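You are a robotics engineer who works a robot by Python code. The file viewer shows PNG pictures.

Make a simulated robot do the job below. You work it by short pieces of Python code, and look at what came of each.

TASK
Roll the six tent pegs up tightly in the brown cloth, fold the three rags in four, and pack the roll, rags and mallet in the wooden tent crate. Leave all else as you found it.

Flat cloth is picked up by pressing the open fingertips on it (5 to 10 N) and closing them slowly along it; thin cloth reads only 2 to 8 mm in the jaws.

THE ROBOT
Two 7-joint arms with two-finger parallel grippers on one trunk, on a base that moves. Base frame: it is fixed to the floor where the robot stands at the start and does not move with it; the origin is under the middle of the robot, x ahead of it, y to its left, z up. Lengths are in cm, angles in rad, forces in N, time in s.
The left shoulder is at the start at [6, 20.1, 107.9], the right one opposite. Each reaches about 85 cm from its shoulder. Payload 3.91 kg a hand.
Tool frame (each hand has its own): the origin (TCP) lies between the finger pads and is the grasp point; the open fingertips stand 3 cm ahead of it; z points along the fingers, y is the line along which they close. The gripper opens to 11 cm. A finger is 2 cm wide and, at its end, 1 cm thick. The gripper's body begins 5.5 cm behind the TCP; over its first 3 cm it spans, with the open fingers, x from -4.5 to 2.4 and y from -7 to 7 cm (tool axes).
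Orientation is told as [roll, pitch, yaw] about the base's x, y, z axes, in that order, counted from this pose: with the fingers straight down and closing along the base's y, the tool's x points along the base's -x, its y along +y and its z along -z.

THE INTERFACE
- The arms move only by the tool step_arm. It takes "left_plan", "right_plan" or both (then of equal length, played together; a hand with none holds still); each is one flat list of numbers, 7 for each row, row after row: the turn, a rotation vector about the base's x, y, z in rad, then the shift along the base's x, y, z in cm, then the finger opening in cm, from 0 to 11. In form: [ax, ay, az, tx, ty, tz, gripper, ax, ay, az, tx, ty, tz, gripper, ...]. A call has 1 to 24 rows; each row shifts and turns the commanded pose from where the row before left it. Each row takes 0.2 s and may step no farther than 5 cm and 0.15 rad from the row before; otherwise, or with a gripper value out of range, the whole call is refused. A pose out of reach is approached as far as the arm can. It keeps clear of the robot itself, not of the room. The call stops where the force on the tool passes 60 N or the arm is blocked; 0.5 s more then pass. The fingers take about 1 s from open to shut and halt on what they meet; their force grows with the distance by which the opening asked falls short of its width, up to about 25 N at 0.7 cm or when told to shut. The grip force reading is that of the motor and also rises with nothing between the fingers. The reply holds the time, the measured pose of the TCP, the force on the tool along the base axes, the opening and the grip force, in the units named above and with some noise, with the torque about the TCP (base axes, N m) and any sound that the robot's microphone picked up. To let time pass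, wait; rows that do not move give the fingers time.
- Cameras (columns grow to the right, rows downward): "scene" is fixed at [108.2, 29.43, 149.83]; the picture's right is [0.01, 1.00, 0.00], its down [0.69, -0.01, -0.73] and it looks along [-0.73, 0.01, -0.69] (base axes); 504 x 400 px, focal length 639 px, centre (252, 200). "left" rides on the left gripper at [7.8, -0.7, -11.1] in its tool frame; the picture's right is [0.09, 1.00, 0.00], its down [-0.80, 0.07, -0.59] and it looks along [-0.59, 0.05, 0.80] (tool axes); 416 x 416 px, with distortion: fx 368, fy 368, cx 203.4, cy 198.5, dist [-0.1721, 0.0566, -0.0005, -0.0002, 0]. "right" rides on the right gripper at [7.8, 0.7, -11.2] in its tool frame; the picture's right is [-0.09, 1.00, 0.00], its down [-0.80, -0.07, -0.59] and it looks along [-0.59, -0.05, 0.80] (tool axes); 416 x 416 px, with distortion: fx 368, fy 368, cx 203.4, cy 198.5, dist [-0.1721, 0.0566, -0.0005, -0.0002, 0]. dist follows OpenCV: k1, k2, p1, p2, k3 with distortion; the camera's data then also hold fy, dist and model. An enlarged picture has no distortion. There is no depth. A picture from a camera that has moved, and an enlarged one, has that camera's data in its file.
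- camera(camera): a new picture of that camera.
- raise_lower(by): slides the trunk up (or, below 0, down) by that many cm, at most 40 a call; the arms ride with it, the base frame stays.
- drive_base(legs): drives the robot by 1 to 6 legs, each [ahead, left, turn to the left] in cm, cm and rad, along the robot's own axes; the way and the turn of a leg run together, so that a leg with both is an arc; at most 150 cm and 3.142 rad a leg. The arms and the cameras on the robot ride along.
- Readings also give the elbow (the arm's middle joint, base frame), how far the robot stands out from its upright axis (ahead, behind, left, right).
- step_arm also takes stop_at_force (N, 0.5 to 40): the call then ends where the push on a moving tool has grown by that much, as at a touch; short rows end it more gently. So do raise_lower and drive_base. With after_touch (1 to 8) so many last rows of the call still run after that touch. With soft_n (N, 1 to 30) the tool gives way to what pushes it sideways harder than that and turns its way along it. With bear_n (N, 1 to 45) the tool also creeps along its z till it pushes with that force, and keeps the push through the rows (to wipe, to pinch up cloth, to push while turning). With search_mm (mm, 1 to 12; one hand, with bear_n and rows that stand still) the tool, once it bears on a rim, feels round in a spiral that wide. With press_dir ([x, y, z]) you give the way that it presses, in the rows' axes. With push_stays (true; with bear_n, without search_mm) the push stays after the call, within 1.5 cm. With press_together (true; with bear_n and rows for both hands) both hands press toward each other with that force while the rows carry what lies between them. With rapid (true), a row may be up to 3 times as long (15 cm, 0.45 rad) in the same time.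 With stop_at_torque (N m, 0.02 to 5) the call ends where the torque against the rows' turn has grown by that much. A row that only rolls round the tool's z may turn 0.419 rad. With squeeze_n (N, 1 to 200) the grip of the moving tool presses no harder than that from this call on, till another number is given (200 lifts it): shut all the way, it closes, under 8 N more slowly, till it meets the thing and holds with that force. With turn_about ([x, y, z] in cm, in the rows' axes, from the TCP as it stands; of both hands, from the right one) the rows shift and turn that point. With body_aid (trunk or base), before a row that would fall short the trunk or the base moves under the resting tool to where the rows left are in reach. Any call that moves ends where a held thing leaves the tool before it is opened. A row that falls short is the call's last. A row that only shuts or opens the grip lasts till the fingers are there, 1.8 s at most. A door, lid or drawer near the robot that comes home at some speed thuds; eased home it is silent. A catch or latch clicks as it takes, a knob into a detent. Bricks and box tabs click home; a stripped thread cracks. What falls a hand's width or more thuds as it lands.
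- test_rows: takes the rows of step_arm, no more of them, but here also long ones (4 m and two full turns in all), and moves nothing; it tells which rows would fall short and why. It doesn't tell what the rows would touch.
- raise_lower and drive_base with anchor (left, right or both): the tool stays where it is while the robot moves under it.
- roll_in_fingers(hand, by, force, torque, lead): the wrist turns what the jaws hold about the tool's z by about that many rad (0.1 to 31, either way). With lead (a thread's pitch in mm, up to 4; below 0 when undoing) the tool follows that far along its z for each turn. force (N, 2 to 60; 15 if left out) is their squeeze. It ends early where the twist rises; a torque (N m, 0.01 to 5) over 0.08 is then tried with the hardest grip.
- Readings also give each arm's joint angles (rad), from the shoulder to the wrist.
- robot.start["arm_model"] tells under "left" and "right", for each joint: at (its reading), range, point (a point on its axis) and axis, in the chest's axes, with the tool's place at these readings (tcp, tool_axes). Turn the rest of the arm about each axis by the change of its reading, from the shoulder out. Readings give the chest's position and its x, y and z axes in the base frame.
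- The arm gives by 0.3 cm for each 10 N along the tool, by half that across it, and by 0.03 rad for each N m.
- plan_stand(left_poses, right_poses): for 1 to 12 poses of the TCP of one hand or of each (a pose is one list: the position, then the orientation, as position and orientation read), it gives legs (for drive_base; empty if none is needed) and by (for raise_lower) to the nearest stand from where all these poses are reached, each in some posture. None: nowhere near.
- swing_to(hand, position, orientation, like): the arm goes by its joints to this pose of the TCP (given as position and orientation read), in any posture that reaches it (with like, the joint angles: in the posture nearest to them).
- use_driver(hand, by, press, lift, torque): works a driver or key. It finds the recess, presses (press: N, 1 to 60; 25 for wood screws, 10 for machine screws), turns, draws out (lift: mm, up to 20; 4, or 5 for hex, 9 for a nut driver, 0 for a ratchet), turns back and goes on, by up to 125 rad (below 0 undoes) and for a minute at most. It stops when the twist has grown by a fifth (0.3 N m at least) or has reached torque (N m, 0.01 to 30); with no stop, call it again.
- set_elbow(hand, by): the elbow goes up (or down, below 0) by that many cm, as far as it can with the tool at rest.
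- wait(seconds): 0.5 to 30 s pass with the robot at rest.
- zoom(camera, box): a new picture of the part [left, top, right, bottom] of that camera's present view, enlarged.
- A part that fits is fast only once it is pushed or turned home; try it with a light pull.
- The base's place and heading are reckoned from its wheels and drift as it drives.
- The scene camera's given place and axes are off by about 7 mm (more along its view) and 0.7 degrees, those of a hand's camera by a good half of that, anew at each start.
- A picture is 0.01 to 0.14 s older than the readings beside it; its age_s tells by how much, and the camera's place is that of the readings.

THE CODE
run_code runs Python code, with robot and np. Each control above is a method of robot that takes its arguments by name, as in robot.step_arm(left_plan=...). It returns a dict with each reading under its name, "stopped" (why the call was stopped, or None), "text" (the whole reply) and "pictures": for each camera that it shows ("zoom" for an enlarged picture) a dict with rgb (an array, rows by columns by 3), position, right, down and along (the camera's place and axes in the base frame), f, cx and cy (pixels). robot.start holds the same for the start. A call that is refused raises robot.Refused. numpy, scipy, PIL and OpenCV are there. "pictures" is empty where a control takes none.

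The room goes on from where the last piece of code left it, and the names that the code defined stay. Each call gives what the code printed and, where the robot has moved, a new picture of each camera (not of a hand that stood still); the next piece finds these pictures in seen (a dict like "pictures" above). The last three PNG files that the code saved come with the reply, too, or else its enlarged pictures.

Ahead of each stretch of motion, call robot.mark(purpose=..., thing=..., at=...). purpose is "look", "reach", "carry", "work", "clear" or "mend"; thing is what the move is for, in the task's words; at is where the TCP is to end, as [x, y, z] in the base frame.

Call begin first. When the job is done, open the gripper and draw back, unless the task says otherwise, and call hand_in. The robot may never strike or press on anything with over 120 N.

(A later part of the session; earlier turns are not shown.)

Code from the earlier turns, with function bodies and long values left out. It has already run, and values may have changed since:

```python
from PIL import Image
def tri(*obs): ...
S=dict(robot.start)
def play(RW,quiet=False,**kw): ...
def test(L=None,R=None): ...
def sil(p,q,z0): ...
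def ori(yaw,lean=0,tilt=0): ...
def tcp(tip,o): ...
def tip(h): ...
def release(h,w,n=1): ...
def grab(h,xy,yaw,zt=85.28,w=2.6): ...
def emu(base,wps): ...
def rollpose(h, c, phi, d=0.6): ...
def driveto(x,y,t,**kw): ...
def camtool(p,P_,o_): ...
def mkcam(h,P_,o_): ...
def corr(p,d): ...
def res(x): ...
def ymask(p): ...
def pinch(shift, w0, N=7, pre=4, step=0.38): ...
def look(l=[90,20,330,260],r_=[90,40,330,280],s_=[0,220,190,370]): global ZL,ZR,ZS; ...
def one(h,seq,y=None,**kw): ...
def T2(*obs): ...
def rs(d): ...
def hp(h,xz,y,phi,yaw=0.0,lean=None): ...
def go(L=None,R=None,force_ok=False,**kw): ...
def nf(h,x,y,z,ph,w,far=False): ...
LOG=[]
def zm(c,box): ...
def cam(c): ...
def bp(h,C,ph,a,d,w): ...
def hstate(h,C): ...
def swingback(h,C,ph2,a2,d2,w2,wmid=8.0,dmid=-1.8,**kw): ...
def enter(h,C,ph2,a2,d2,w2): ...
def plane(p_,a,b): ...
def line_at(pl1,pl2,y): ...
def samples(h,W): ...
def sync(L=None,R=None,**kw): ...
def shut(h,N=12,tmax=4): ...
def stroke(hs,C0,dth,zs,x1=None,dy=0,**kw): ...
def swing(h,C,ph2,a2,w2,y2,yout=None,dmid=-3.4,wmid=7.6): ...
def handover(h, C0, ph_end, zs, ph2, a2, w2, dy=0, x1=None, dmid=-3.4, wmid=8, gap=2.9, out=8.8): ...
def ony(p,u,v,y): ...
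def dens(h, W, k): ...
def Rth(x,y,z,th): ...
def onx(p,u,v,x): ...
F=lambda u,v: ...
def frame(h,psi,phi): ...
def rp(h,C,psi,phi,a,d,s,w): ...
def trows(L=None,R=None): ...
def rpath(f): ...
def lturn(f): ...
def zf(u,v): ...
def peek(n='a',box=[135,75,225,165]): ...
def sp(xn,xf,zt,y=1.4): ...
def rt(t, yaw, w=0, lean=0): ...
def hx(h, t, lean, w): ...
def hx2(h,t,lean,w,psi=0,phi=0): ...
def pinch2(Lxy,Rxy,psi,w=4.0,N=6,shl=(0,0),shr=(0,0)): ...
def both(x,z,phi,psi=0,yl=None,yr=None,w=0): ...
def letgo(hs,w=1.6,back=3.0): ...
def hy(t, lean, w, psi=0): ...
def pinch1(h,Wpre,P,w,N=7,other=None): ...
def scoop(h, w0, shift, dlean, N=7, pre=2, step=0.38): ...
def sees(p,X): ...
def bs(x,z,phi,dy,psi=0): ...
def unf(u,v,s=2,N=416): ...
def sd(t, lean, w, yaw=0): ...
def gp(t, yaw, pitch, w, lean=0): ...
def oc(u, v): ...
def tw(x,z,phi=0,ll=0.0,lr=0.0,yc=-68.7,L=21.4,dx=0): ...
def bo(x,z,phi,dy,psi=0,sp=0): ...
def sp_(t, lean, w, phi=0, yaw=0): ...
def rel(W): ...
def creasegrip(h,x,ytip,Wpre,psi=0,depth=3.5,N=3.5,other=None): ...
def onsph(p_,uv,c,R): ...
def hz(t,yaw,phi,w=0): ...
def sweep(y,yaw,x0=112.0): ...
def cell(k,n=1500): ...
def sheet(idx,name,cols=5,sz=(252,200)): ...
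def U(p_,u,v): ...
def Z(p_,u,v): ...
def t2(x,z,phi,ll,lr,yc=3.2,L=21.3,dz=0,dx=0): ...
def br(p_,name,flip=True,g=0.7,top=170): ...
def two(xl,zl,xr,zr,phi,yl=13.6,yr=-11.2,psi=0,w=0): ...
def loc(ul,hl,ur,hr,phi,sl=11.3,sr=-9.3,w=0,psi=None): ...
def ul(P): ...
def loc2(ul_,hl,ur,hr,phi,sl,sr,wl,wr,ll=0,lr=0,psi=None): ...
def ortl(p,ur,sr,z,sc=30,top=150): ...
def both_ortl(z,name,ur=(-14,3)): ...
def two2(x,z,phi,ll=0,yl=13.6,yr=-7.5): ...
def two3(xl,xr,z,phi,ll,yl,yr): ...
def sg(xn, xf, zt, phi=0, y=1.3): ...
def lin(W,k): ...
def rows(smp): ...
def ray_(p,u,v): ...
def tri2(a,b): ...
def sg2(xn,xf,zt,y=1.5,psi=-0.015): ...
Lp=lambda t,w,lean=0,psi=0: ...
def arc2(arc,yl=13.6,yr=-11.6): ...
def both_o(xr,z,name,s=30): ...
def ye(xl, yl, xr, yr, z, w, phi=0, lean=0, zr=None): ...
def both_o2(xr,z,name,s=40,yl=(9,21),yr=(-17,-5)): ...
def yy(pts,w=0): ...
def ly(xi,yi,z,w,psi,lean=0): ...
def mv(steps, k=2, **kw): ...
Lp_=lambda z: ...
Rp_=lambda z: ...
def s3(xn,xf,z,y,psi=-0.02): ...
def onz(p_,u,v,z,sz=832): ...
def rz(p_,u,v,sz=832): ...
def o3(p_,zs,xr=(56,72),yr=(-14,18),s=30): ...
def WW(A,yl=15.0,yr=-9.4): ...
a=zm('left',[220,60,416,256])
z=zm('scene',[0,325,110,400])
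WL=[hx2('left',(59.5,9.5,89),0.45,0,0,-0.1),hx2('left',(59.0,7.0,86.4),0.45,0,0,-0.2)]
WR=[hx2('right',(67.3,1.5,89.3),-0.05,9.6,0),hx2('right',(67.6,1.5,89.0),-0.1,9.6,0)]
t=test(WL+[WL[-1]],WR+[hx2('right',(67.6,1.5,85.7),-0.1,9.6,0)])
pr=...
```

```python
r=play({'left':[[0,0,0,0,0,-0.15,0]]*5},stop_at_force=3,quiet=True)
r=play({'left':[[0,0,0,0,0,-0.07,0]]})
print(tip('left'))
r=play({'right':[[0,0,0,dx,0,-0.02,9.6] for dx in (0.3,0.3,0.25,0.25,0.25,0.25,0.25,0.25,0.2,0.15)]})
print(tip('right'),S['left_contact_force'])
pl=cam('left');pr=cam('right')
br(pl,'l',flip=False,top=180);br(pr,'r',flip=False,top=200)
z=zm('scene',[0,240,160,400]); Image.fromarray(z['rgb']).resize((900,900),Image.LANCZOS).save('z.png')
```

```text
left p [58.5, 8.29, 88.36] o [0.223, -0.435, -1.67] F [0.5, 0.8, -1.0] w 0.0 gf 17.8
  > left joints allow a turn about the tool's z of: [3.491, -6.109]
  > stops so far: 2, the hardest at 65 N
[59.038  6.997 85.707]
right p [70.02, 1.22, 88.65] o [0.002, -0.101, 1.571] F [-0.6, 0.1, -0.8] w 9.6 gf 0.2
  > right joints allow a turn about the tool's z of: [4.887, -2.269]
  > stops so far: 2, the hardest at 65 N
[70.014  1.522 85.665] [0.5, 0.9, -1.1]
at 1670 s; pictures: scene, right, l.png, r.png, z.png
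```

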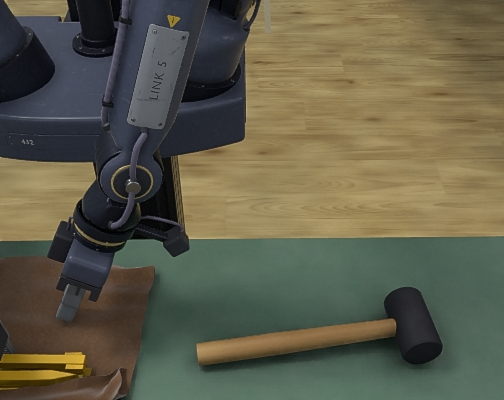

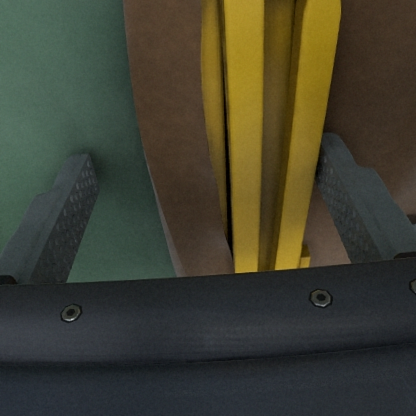

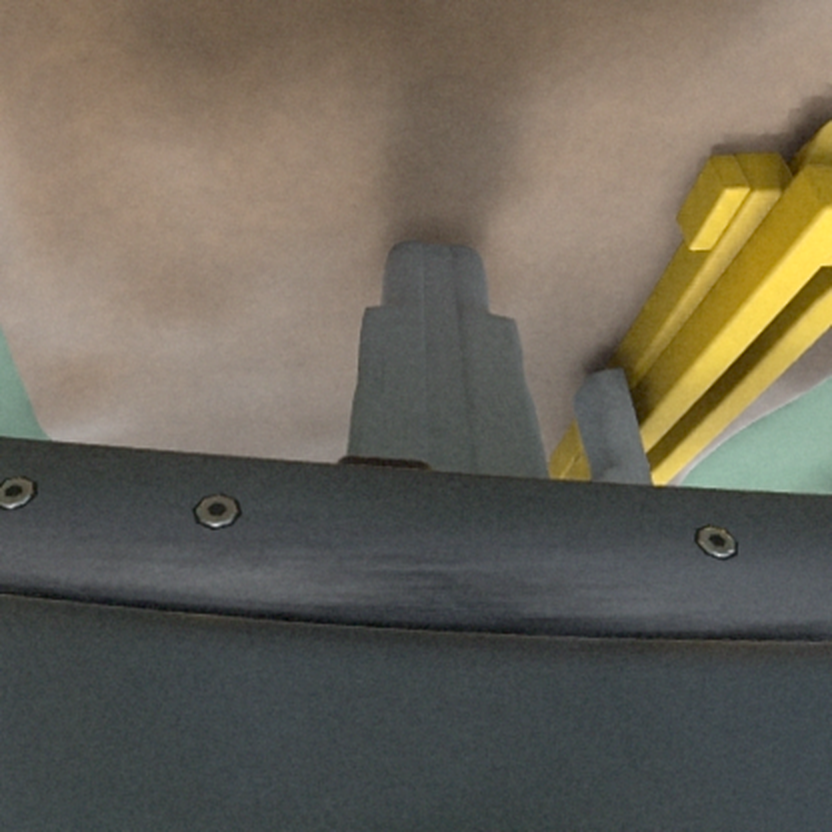

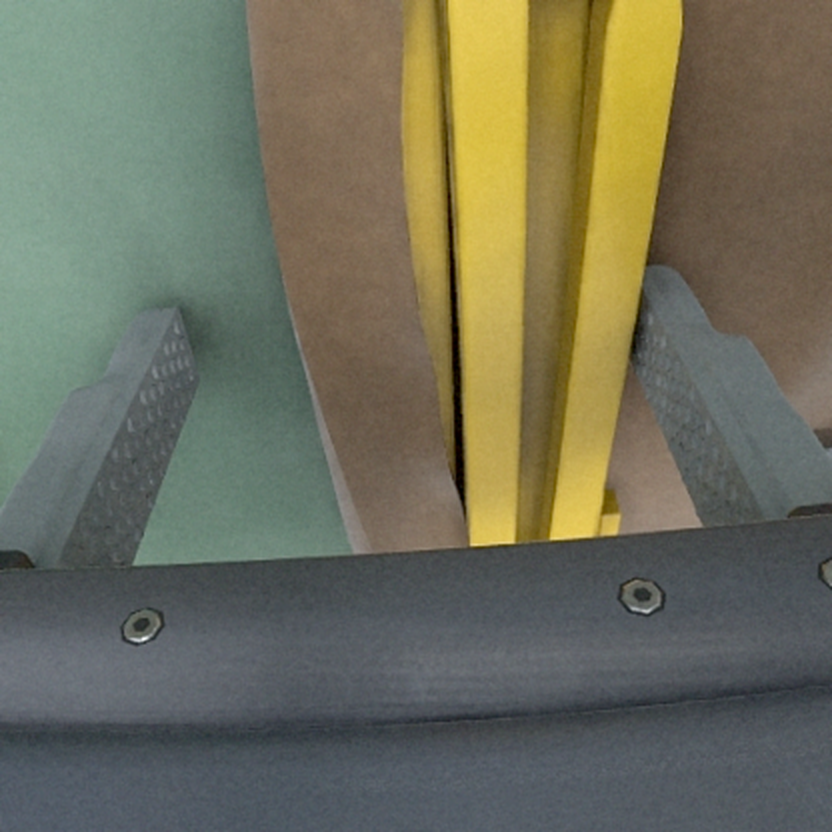

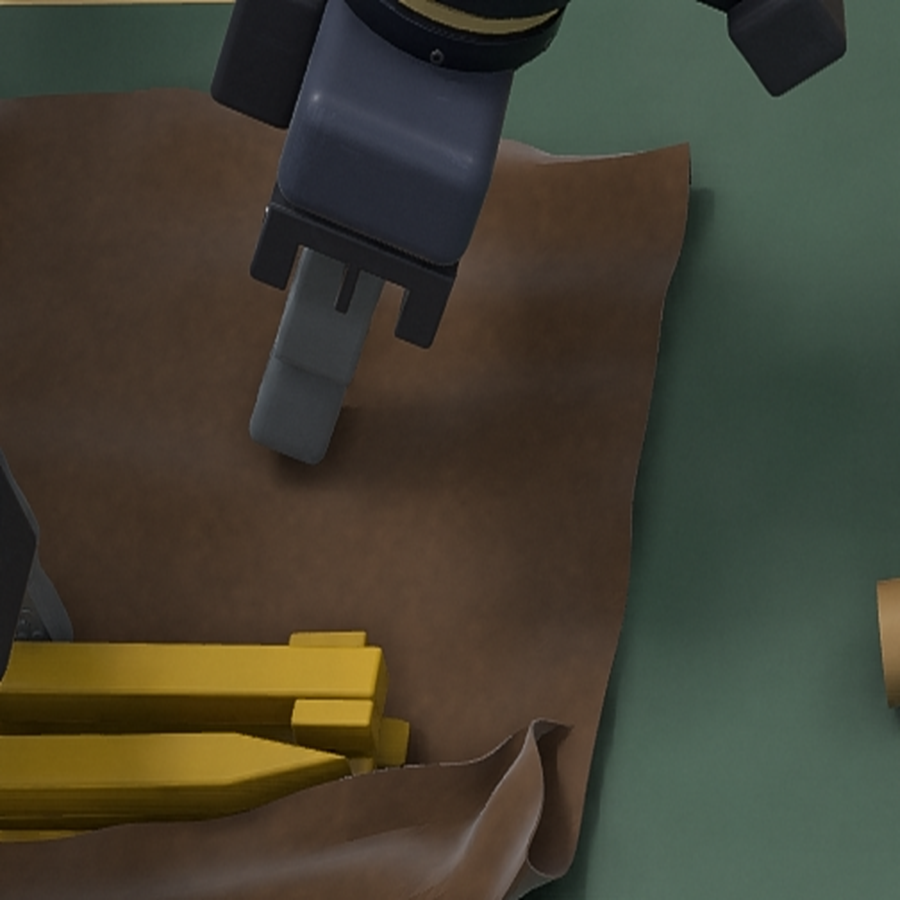

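```python
robot.mark(purpose='reach',thing='brown cloth',at=[60.5,14,91.5])
WL=[hx2('left',(59.0,7.5,87),0.45,0,0,-0.2),hx2('left',(59.5,10,89.5),0.3,1,0,-0.3),hx2('left',(61,12.5,90.3),0.12,2.5,0,-0.5),hx2('left',(63,13.8,89.5),0,2.8,0,-0.75)]
WR=[hx2('right',(69.5,1.5,86.2),-0.1,9.6,0),hx2('right',(69.2,1.0,89.8),-0.1,9.6,0),hx2('right',(66,-5.5,91.5),0,6,0,-0.35),hx2('right',(64,-10.3,89.5),0,2.8,0,-0.75)]
t=test(WL,WR)
if 'every row is in reach' in t['text']:
    go(WL,WR,v=2)
    print(tip('left'),tip('right'))
    pl=cam('left');pr=cam('right')
    a=zm('left',[100,20,340,260]); br(a,'l',flip=False,top=190)
    b=zm('right',[80,40,320,280]); br(b,'r',flip=False,top=190)
    z=zm('scene',[0,300,160,400]); Image.fromarray((255*np.clip(z['rgb']/190,0,1)**0.7).astype('u1')).resize((1100,873),Image.LANCZOS).save('z.png')
```

```text
every row is in reach
left p [60.98, 13.74, 91.62] o [0.756, -0.005, -1.571] F [2.6, 0.4, -1.1] w 2.81 gf 0.0
right p [61.99, -10.29, 91.7] o [-0.749, 0.0, 1.573] F [0.4, 0.1, -0.5] w 2.78 gf 0.1
  > left joints allow a turn about the tool's z of: [0.0, -6.283]
  > right joints allow a turn about the tool's z of: [6.283, -1.571]
  > stops so far: 2, the hardest at 65 N
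[63.038 13.729 89.437] [ 64.033 -10.285  89.503]
at 1675 s; pictures: scene, right, left, l.png, r.png, z.png
```

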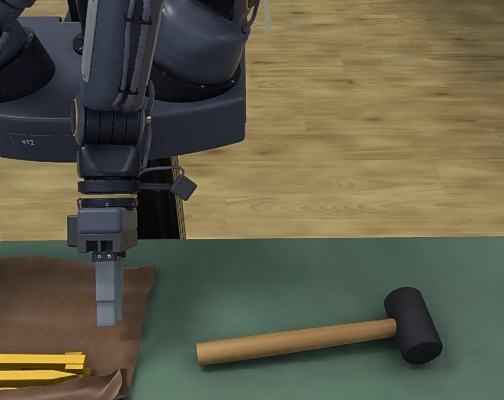

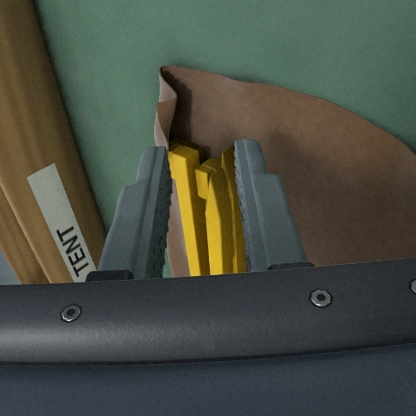

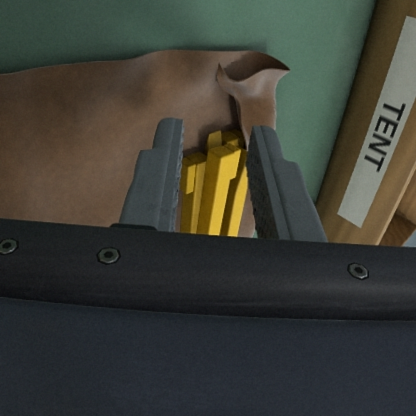

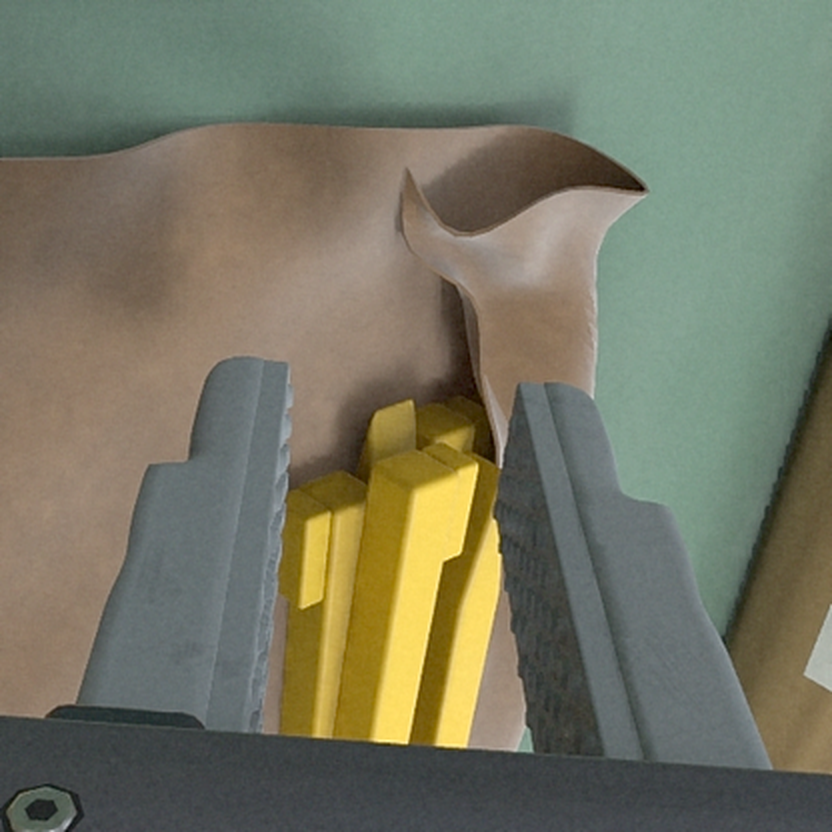

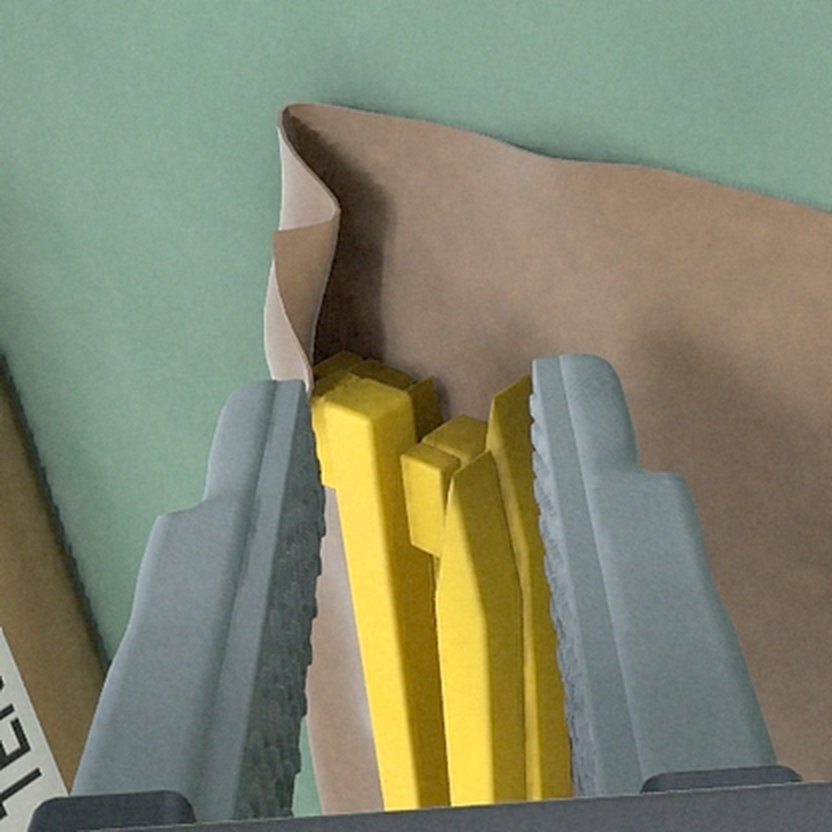

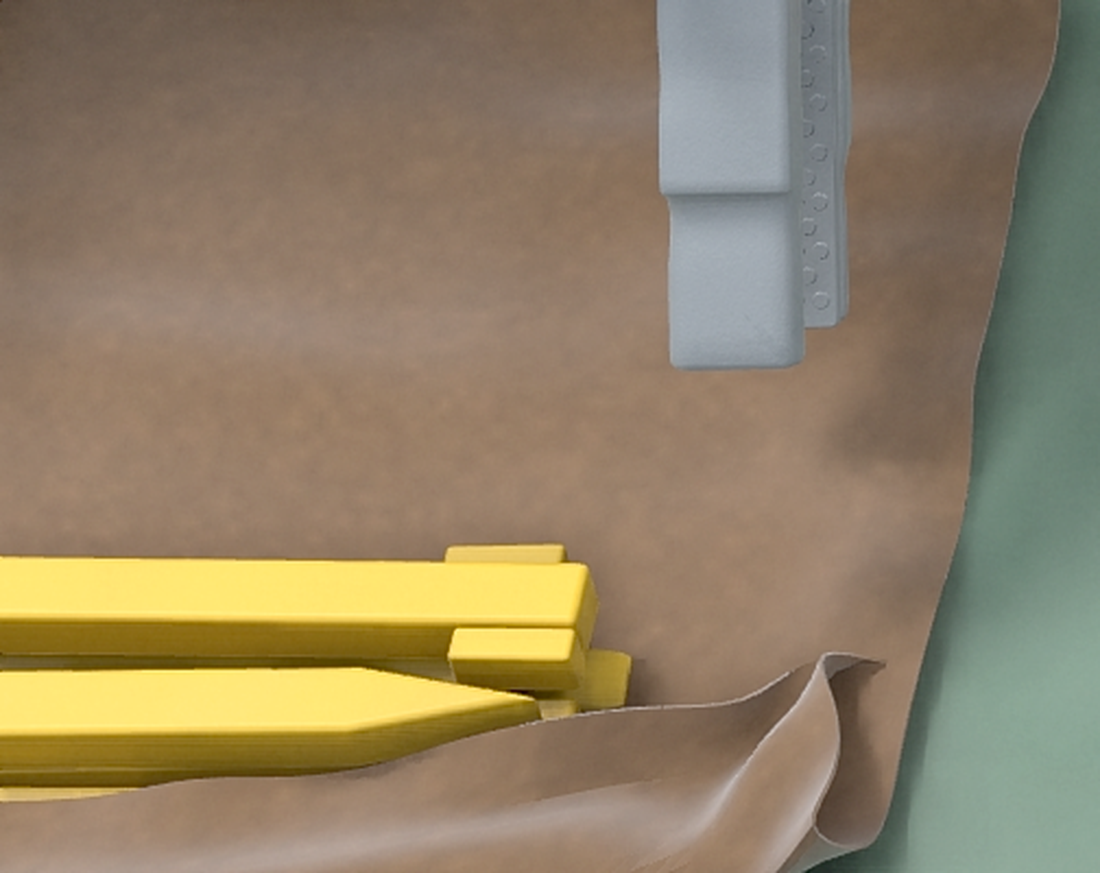

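```python
def sz_(p_,u,v): return (p_,u*504/1100,v*504/1100)
for n_,(u1,v1),(u2,v2) in [('corner',(408,168),(884,662)),('crest',(403,232),(825,655)),('in1',(465,288),(745,697)),('in2',(483,390),(610,710)),('bend',(648,190),(818,830))]:
    X,e=tri(rz(a,u1,v1),sz_(z,u2,v2));print('L',n_,np.round(X,2),e)
old=[(i,c,t_,round(p_['f'])) for i,(c,t_,p_) in enumerate(LOG) if 1649<t_<1651];print(old)
pro=[p_ for (c,t_,p_) in LOG if 1649<t_<1651 and c=='right' and round(p_['f'])==368][0]
for n_,(u1,v1),(u2,v2) in [('fold',(340,210),(360,167)),('bend',(283,108),(282,125)),('tab',(273,232),(329,195)),('in',(312,385),(358,265))]:
    X,e=tri(rz(b,u1,v1),rz(pro,u2,v2));print('R',n_,np.round(X,2),e)
im=Image.fromarray((255*np.clip(pro['rgb'][45:165,115:235]/190,0,1)**0.7).astype('u1')).resize((840,840),Image.LANCZOS);im.save('o.png')
b2=zm('right',[130,55,230,155]); br(b2,'r',flip=False,top=190)
```

```text
L corner [66.77 15.89 85.45] [0.21, 0.21]
L crest [66.69 14.91 85.58] [0.21, 0.21]
L in1 [67.83 13.85 86.12] [0.15, 0.15]
L in2 [68.31 11.85 86.51] [0.05, 0.05]
L bend [70.96 15.52 87.25] [0.27, 0.27]
[(922, 'left', 1649.8, 368), (923, 'right', 1649.8, 368), (924, 'left', 1649.8, 1157), (925, 'right', 1649.8, 1074), (926, 'scene', 1649.8, 2927)]
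R fold [ 67.99 -11.59  87.05] [0.07, 0.07]
R bend [ 70.05 -12.67  86.18] [0.03, 0.03]
R tab [ 68.84 -11.23  87.78] [0.15, 0.15]
R in [68.28 -8.96 87.92] [0.07, 0.07]
at 1675 s; pictures: o.png, r.png
```

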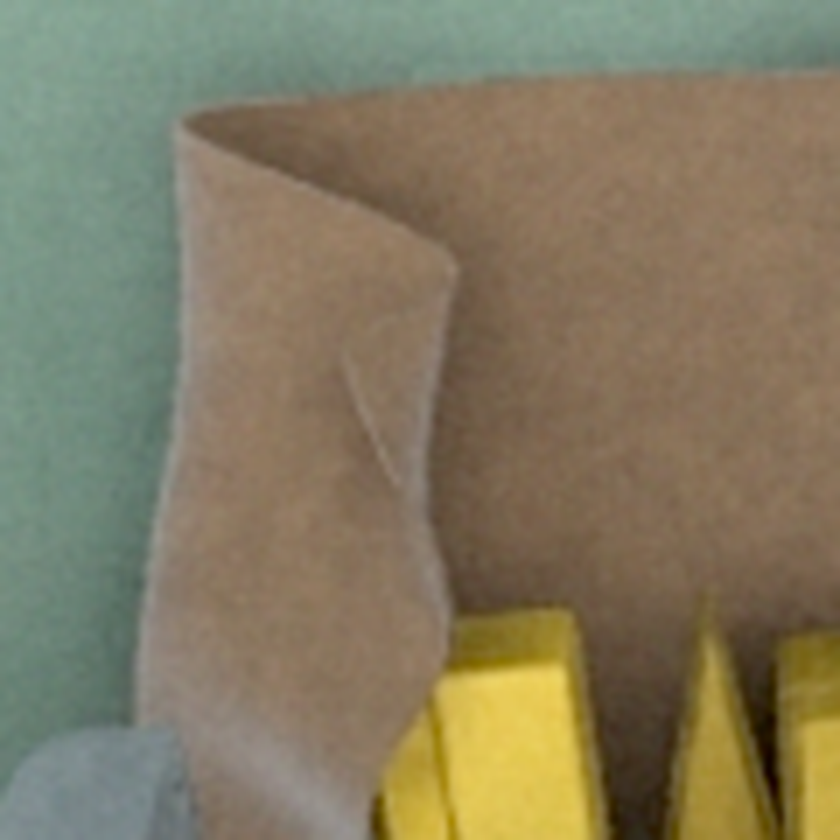

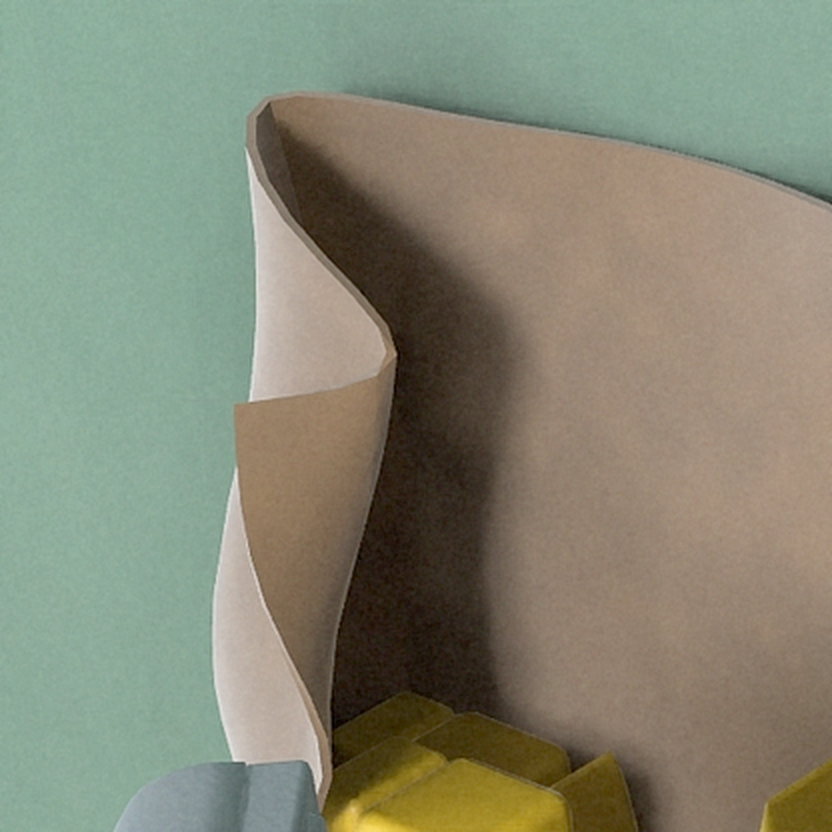

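```python
def lp_(h,x,y,z,w,phi):
    # pose from the tip of the lower pad (phi<0: near finger is the lower one)
    return hx2(h,(x+w/2*np.cos(phi),y,z+w/2*np.sin(-phi)),0,w,0,phi)
WL=[lp_('left',65.6,13.1,87.0,2.8,-0.85),lp_('left',67.0,13.1,86.1,2.8,-0.85),lp_('left',68.2,13.1,86.05,2.8,-0.85),lp_('left',69.3,13.1,86.1,2.8,-0.85)]
WR=[lp_('right',65.8,-10.2,87.0,3.0,-0.85),lp_('right',67.0,-10.2,86.2,3.0,-0.85),lp_('right',68.2,-10.2,86.15,3.0,-0.85),lp_('right',69.2,-10.2,86.15,3.0,-0.85)]
t=test(WL,WR)
if 'every row is in reach' in t['text']:
    r=go(WL,WR,v=0.6,stop_at_force=3.5)
    print(tip('left'),tip('right'))
    pl=cam('left');pr=cam('right')
    a=zm('left',[100,20,340,260]); br(a,'l',flip=False,top=190)
    b=zm('right',[80,40,320,280]); br(b,'r',flip=False,top=190)
    z=zm('scene',[0,300,160,400]); Image.fromarray((255*np.clip(z['rgb']/190,0,1)**0.7).astype('u1')).resize((1100,873),Image.LANCZOS).save('z.png')
```

```text
every row is in reach
left p [67.99, 13.21, 89.18] o [0.845, -0.002, -1.571] F [2.9, 0.1, -1.2] w 2.81 gf 0.0
right p [67.9, -10.18, 89.27] o [-0.852, -0.005, 1.569] F [-0.2, 0.3, -0.5] w 3.07 gf 0.0
  > left joints allow a turn about the tool's z of: [0.175, -6.283]
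  > right joints allow a turn about the tool's z of: [6.283, -3.142]
  > stops so far: 2, the hardest at 65 N
[70.234 13.206 87.189] [ 70.158 -10.174  87.295]
at 1679 s; pictures: scene, right, left, l.png, r.png, z.png
```

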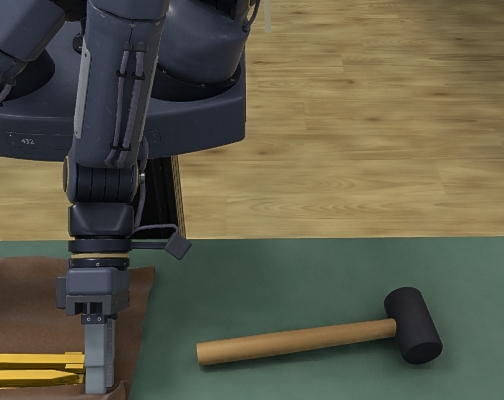

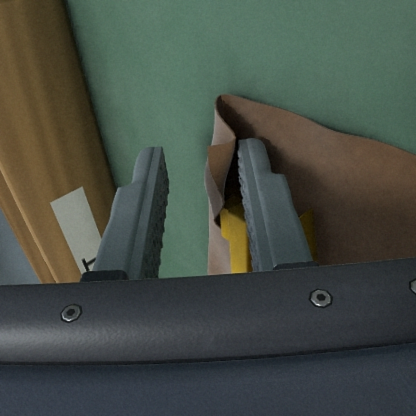

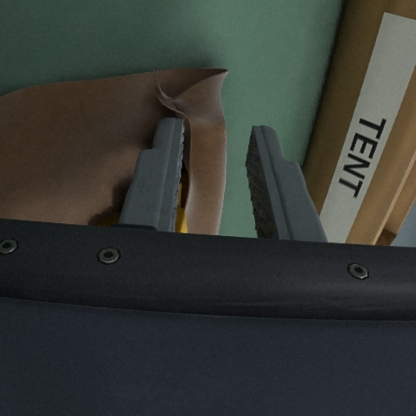

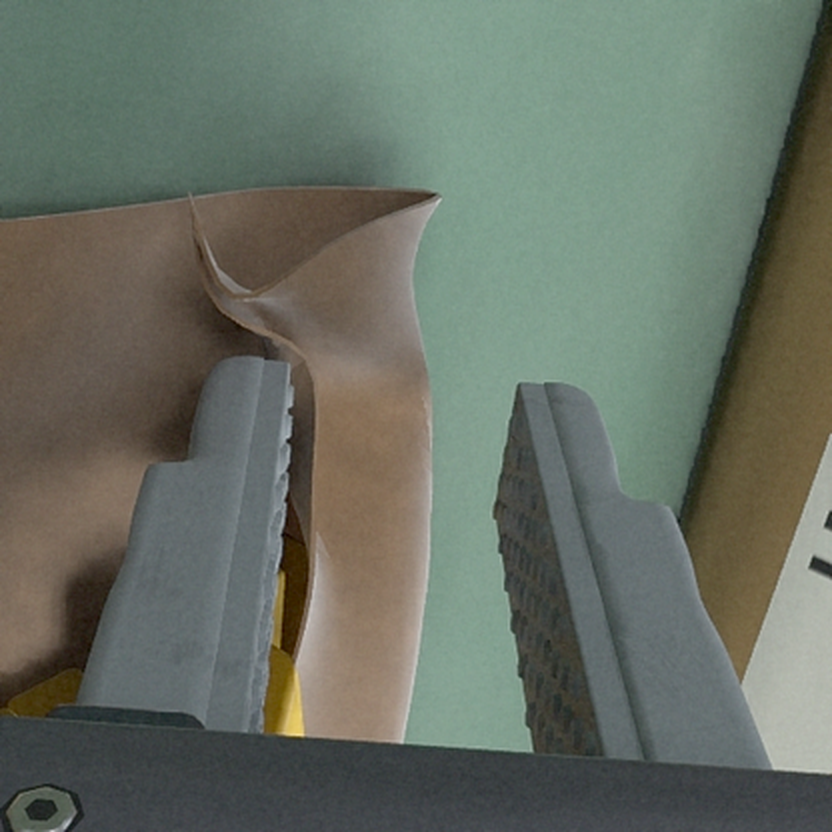

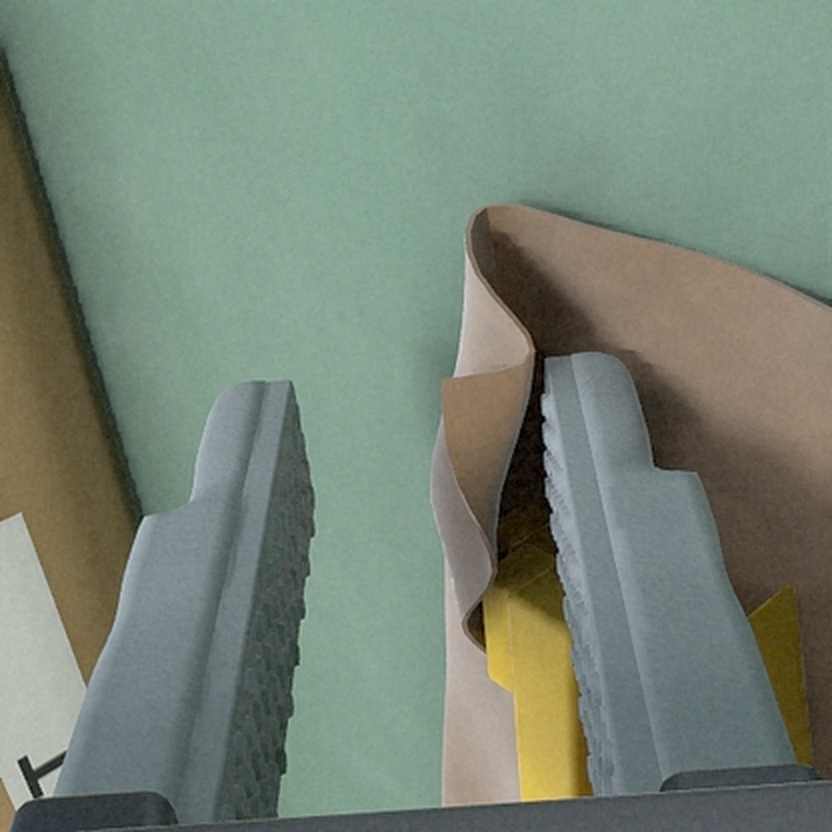

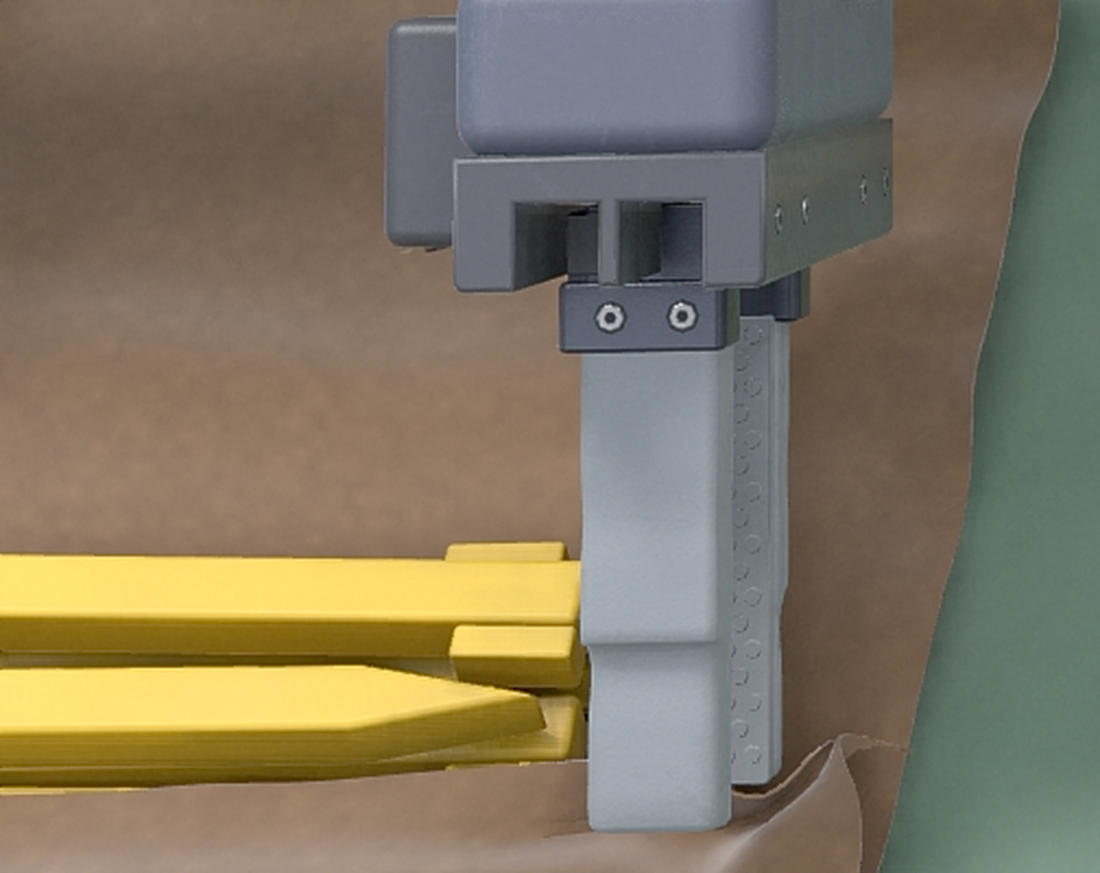

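```python
WL=[lp_('left',68.9,12.75,86.0,2.8,-0.8),lp_('left',69.1,12.55,85.9,2.8,-0.75),lp_('left',70.2,12.55,85.9,2.8,-0.75)]
r=go(WL,None,v=0.35,stop_at_force=3.5)
print(tip('left'))
pl=cam('left')
a=zm('left',[120,50,290,220]); br(a,'l',flip=False,top=170)
z=zm('scene',[40,340,140,400]); Image.fromarray((255*np.clip(z['rgb']/150,0,1)**0.7).astype('u1')).resize((1100,873),Image.LANCZOS).save('z.png')
```

```text
left p [69.2, 12.49, 89.07] o [0.756, 0.002, -1.573] F [2.7, 0.3, -1.1] w 2.81 gf 0.1
  > left joints allow a turn about the tool's z of: [0.175, -6.283]
  > stops so far: 2, the hardest at 65 N
[71.258 12.49  86.887]
at 1680 s; pictures: scene, left, l.png, z.png
```

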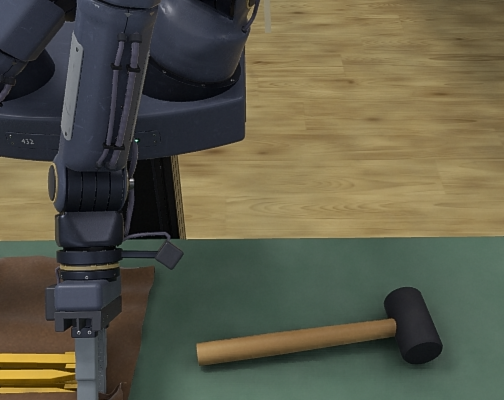

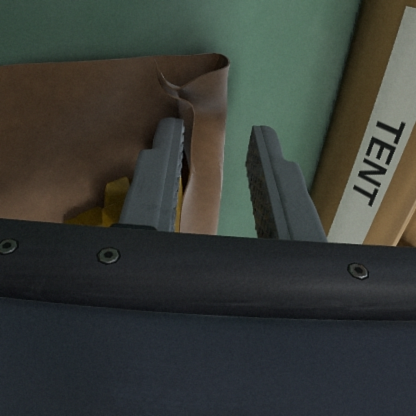

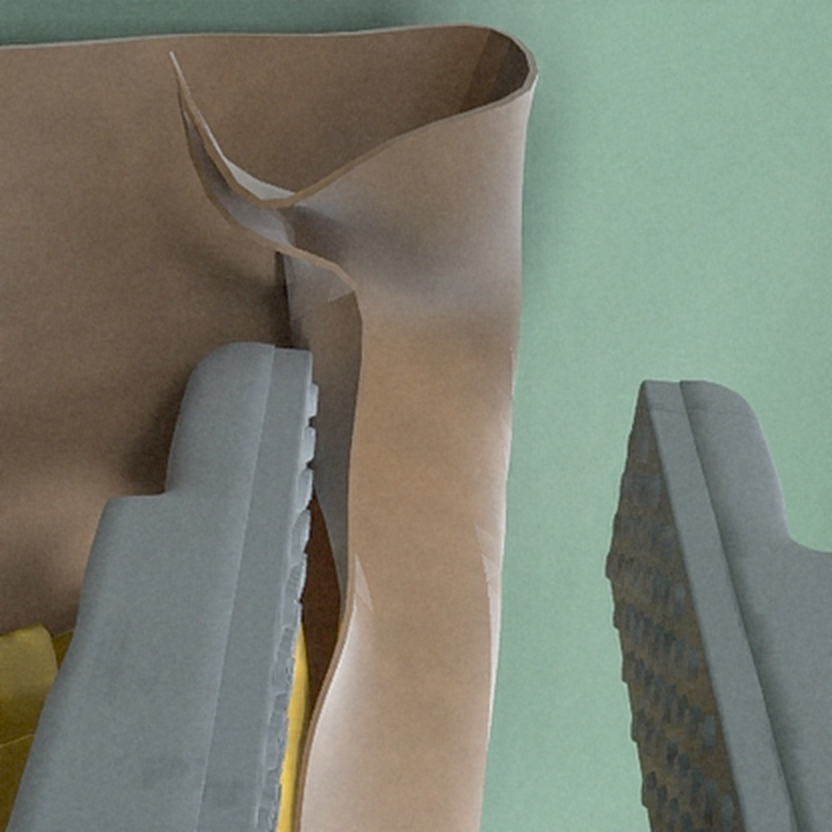

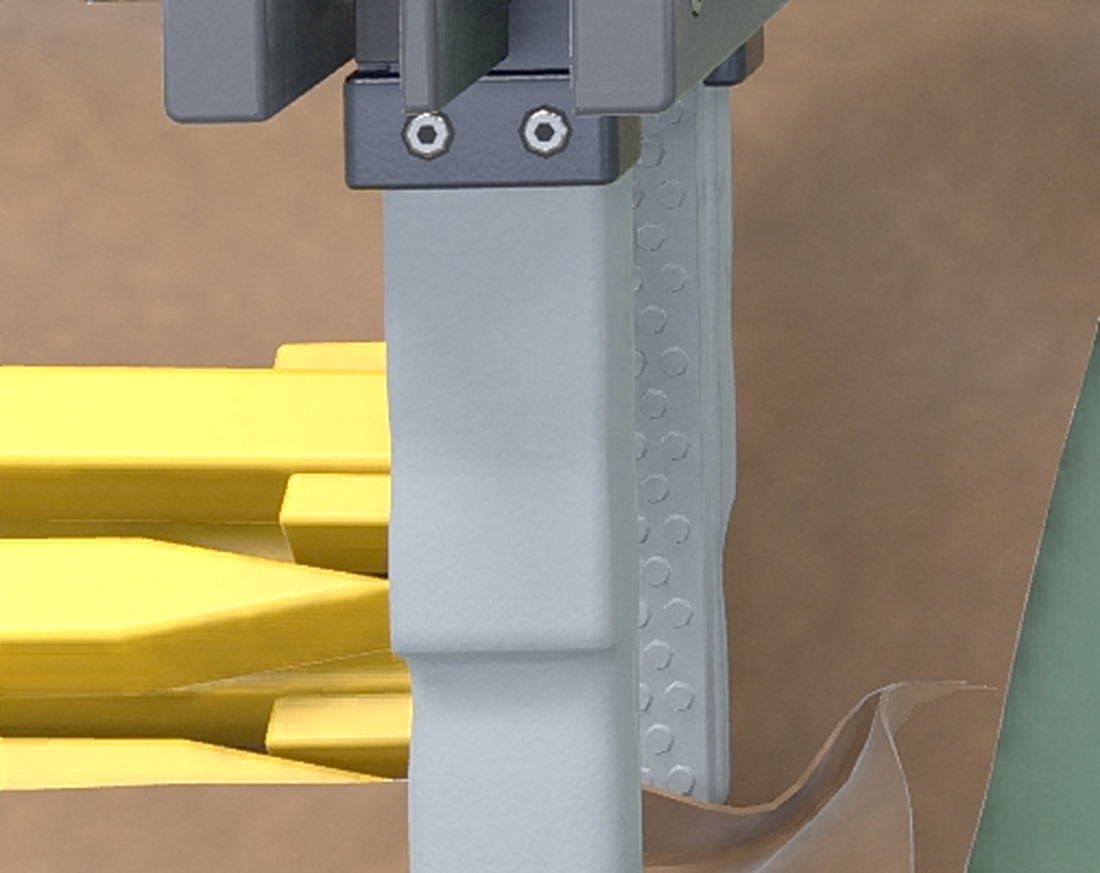

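```python
X,e=tri(rz(a,358,290),sz_(z,765,810));print(np.round(X,2),e)
def close_lower(spec,n=7):
    # spec: {hand:(w0,phi)}; lower (near) finger stays
    RW={}
    for h,(w0,ph) in spec.items():
        nv=np.array([np.cos(ph),0,np.sin(-ph)])
        ws=list(np.linspace(w0,0,n+1)[1:])+[0,0]
        RW[h]=[[0,0,0,*(-nv*w0/2/n*(1 if 1<=i<=n else 0)),w_] for i,w_ in enumerate(ws)]
    return play(RW,squeeze_n=200)
robot.mark(purpose='work',thing='brown cloth',at=[68.2,12.5,88.1])
r=close_lower({'left':(2.8,-0.75),'right':(3.0,-0.85)})
if min(S['left_grasp_force'],S['right_grasp_force'])<12: r=play({'left':[[0]*7],'right':[[0]*7]},squeeze_n=20)
print(tip('left'),tip('right'))
pl=cam('left');pr=cam('right')
a=zm('left',[100,20,340,260]); br(a,'l',flip=False,top=190)
b=zm('right',[80,40,320,280]); br(b,'r',flip=False,top=190)
z=zm('scene',[0,300,160,400]); Image.fromarray((255*np.clip(z['rgb']/190,0,1)**0.7).astype('u1')).resize((1100,873),Image.LANCZOS).save('z.png')
```

```text
[70.34 14.3  86.12] [0.2, 0.2]
left p [68.13, 12.5, 88.09] o [0.752, 0.0, -1.571] F [2.8, 0.6, 0.2] w 0.17 gf 24.8
right p [66.97, -10.21, 88.2] o [-0.848, -0.003, 1.567] F [0.3, 0.0, -0.3] w 0.2 gf 7.0
  > left joints allow a turn about the tool's z of: [0.175, -6.283]
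  > right joints allow a turn about the tool's z of: [6.283, -3.142]
  > stops so far: 2, the hardest at 65 N
left p [68.1, 12.49, 88.09] o [0.752, 0.0, -1.571] F [2.9, 0.6, 0.4] w 0.17 gf 24.9
right p [66.94, -10.17, 88.11] o [-0.855, -0.004, 1.569] F [0.3, 0.2, -0.4] w 0.17 gf 24.8
  > left joints allow a turn about the tool's z of: [0.175, -6.283]
  > right joints allow a turn about the tool's z of: [6.283, -3.142]
  > stops so far: 2, the hardest at 65 N
[70.149 12.49  85.899] [ 69.204 -10.166  86.141]
at 1683 s; pictures: scene, right, left, l.png, r.png, z.png
```

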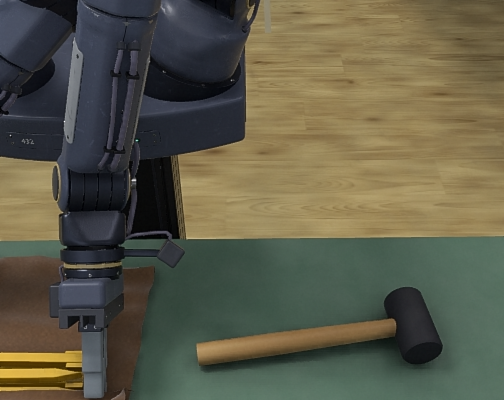

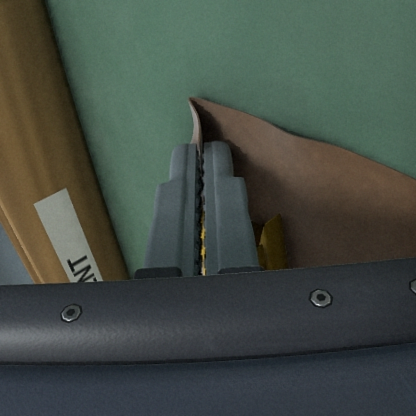

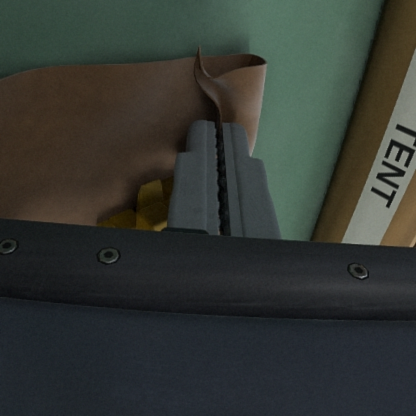

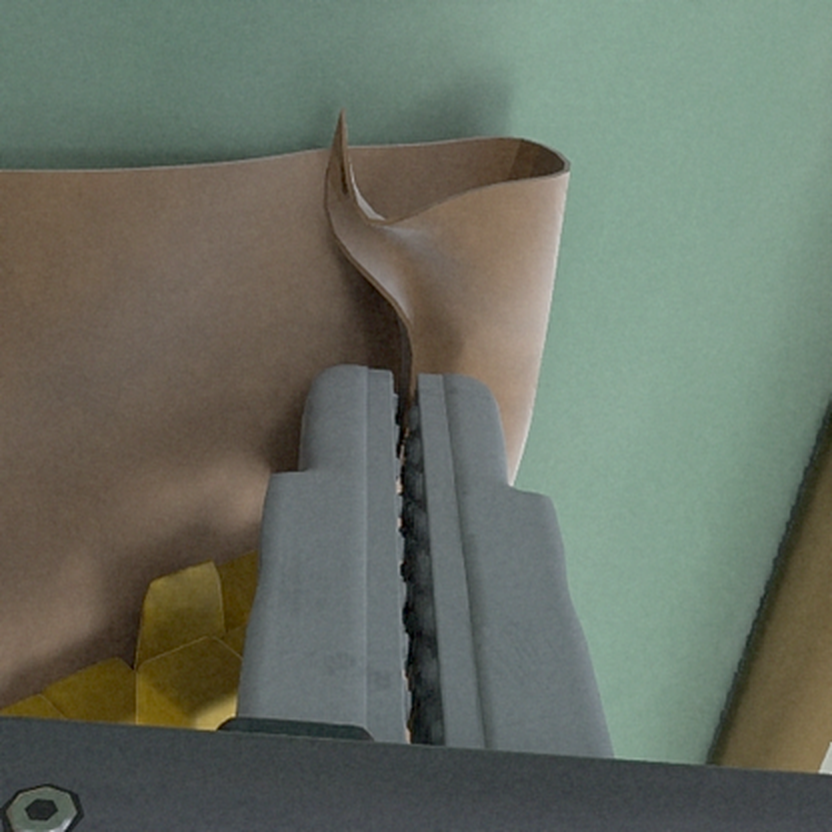

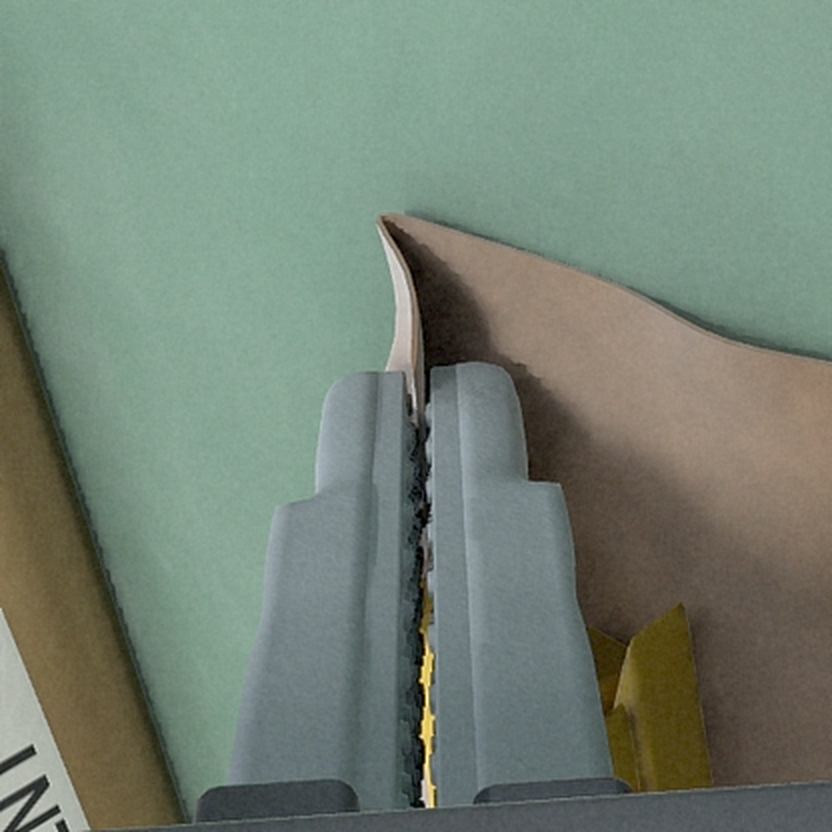

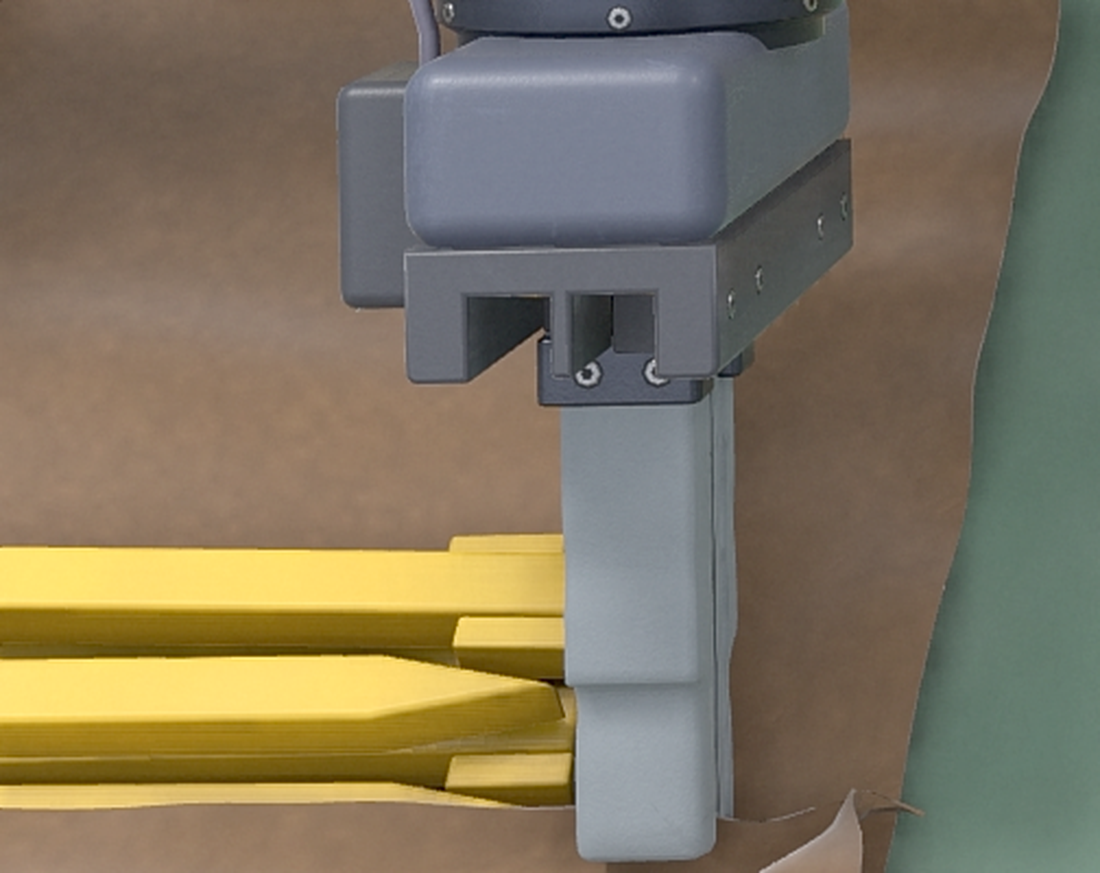

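```python
A=[(70.3,87.2,69.4,87.0,-0.82),(69.8,88.7,69.3,88.1,-0.88),(68.6,89.3,68.8,88.7,-0.95),(67.2,89.2,68.3,88.8,-1.0)]
WL,WR=WW(A,12.55,-10.2)
t=test(WL,WR)
if 'every row is in reach' in t['text']:
    robot.mark(purpose='work',thing='brown cloth',at=[64.7,12.5,90.8])
    r=play({'left':dens('left',WL,3),'right':dens('right',WR,3)})
    print(tip('left'),tip('right'))
    pl=cam('left');pr=cam('right')
    a=zm('left',[100,20,340,260]); br(a,'l',flip=False,top=190)
    b=zm('right',[80,40,320,280]); br(b,'r',flip=False,top=190)
    z=zm('scene',[0,300,160,400]); Image.fromarray((255*np.clip(z['rgb']/190,0,1)**0.7).astype('u1')).resize((1100,873),Image.LANCZOS).save('z.png')
```

```text
every row is in reach
left p [64.69, 12.54, 90.81] o [1.004, 0.002, -1.571] F [3.4, -0.1, -1.5] w 0.17 gf 25.3
right p [65.81, -10.22, 90.48] o [-0.998, 0.004, 1.569] F [0.3, 0.4, -0.6] w 0.17 gf 24.8
  > left joints allow a turn about the tool's z of: [0.0, -6.283]
  > right joints allow a turn about the tool's z of: [6.283, -2.967]
  > stops so far: 2, the hardest at 65 N
[67.221 12.543 89.199] [ 68.331 -10.231  88.854]
at 1686 s; pictures: scene, right, left, l.png, r.png, z.png
```

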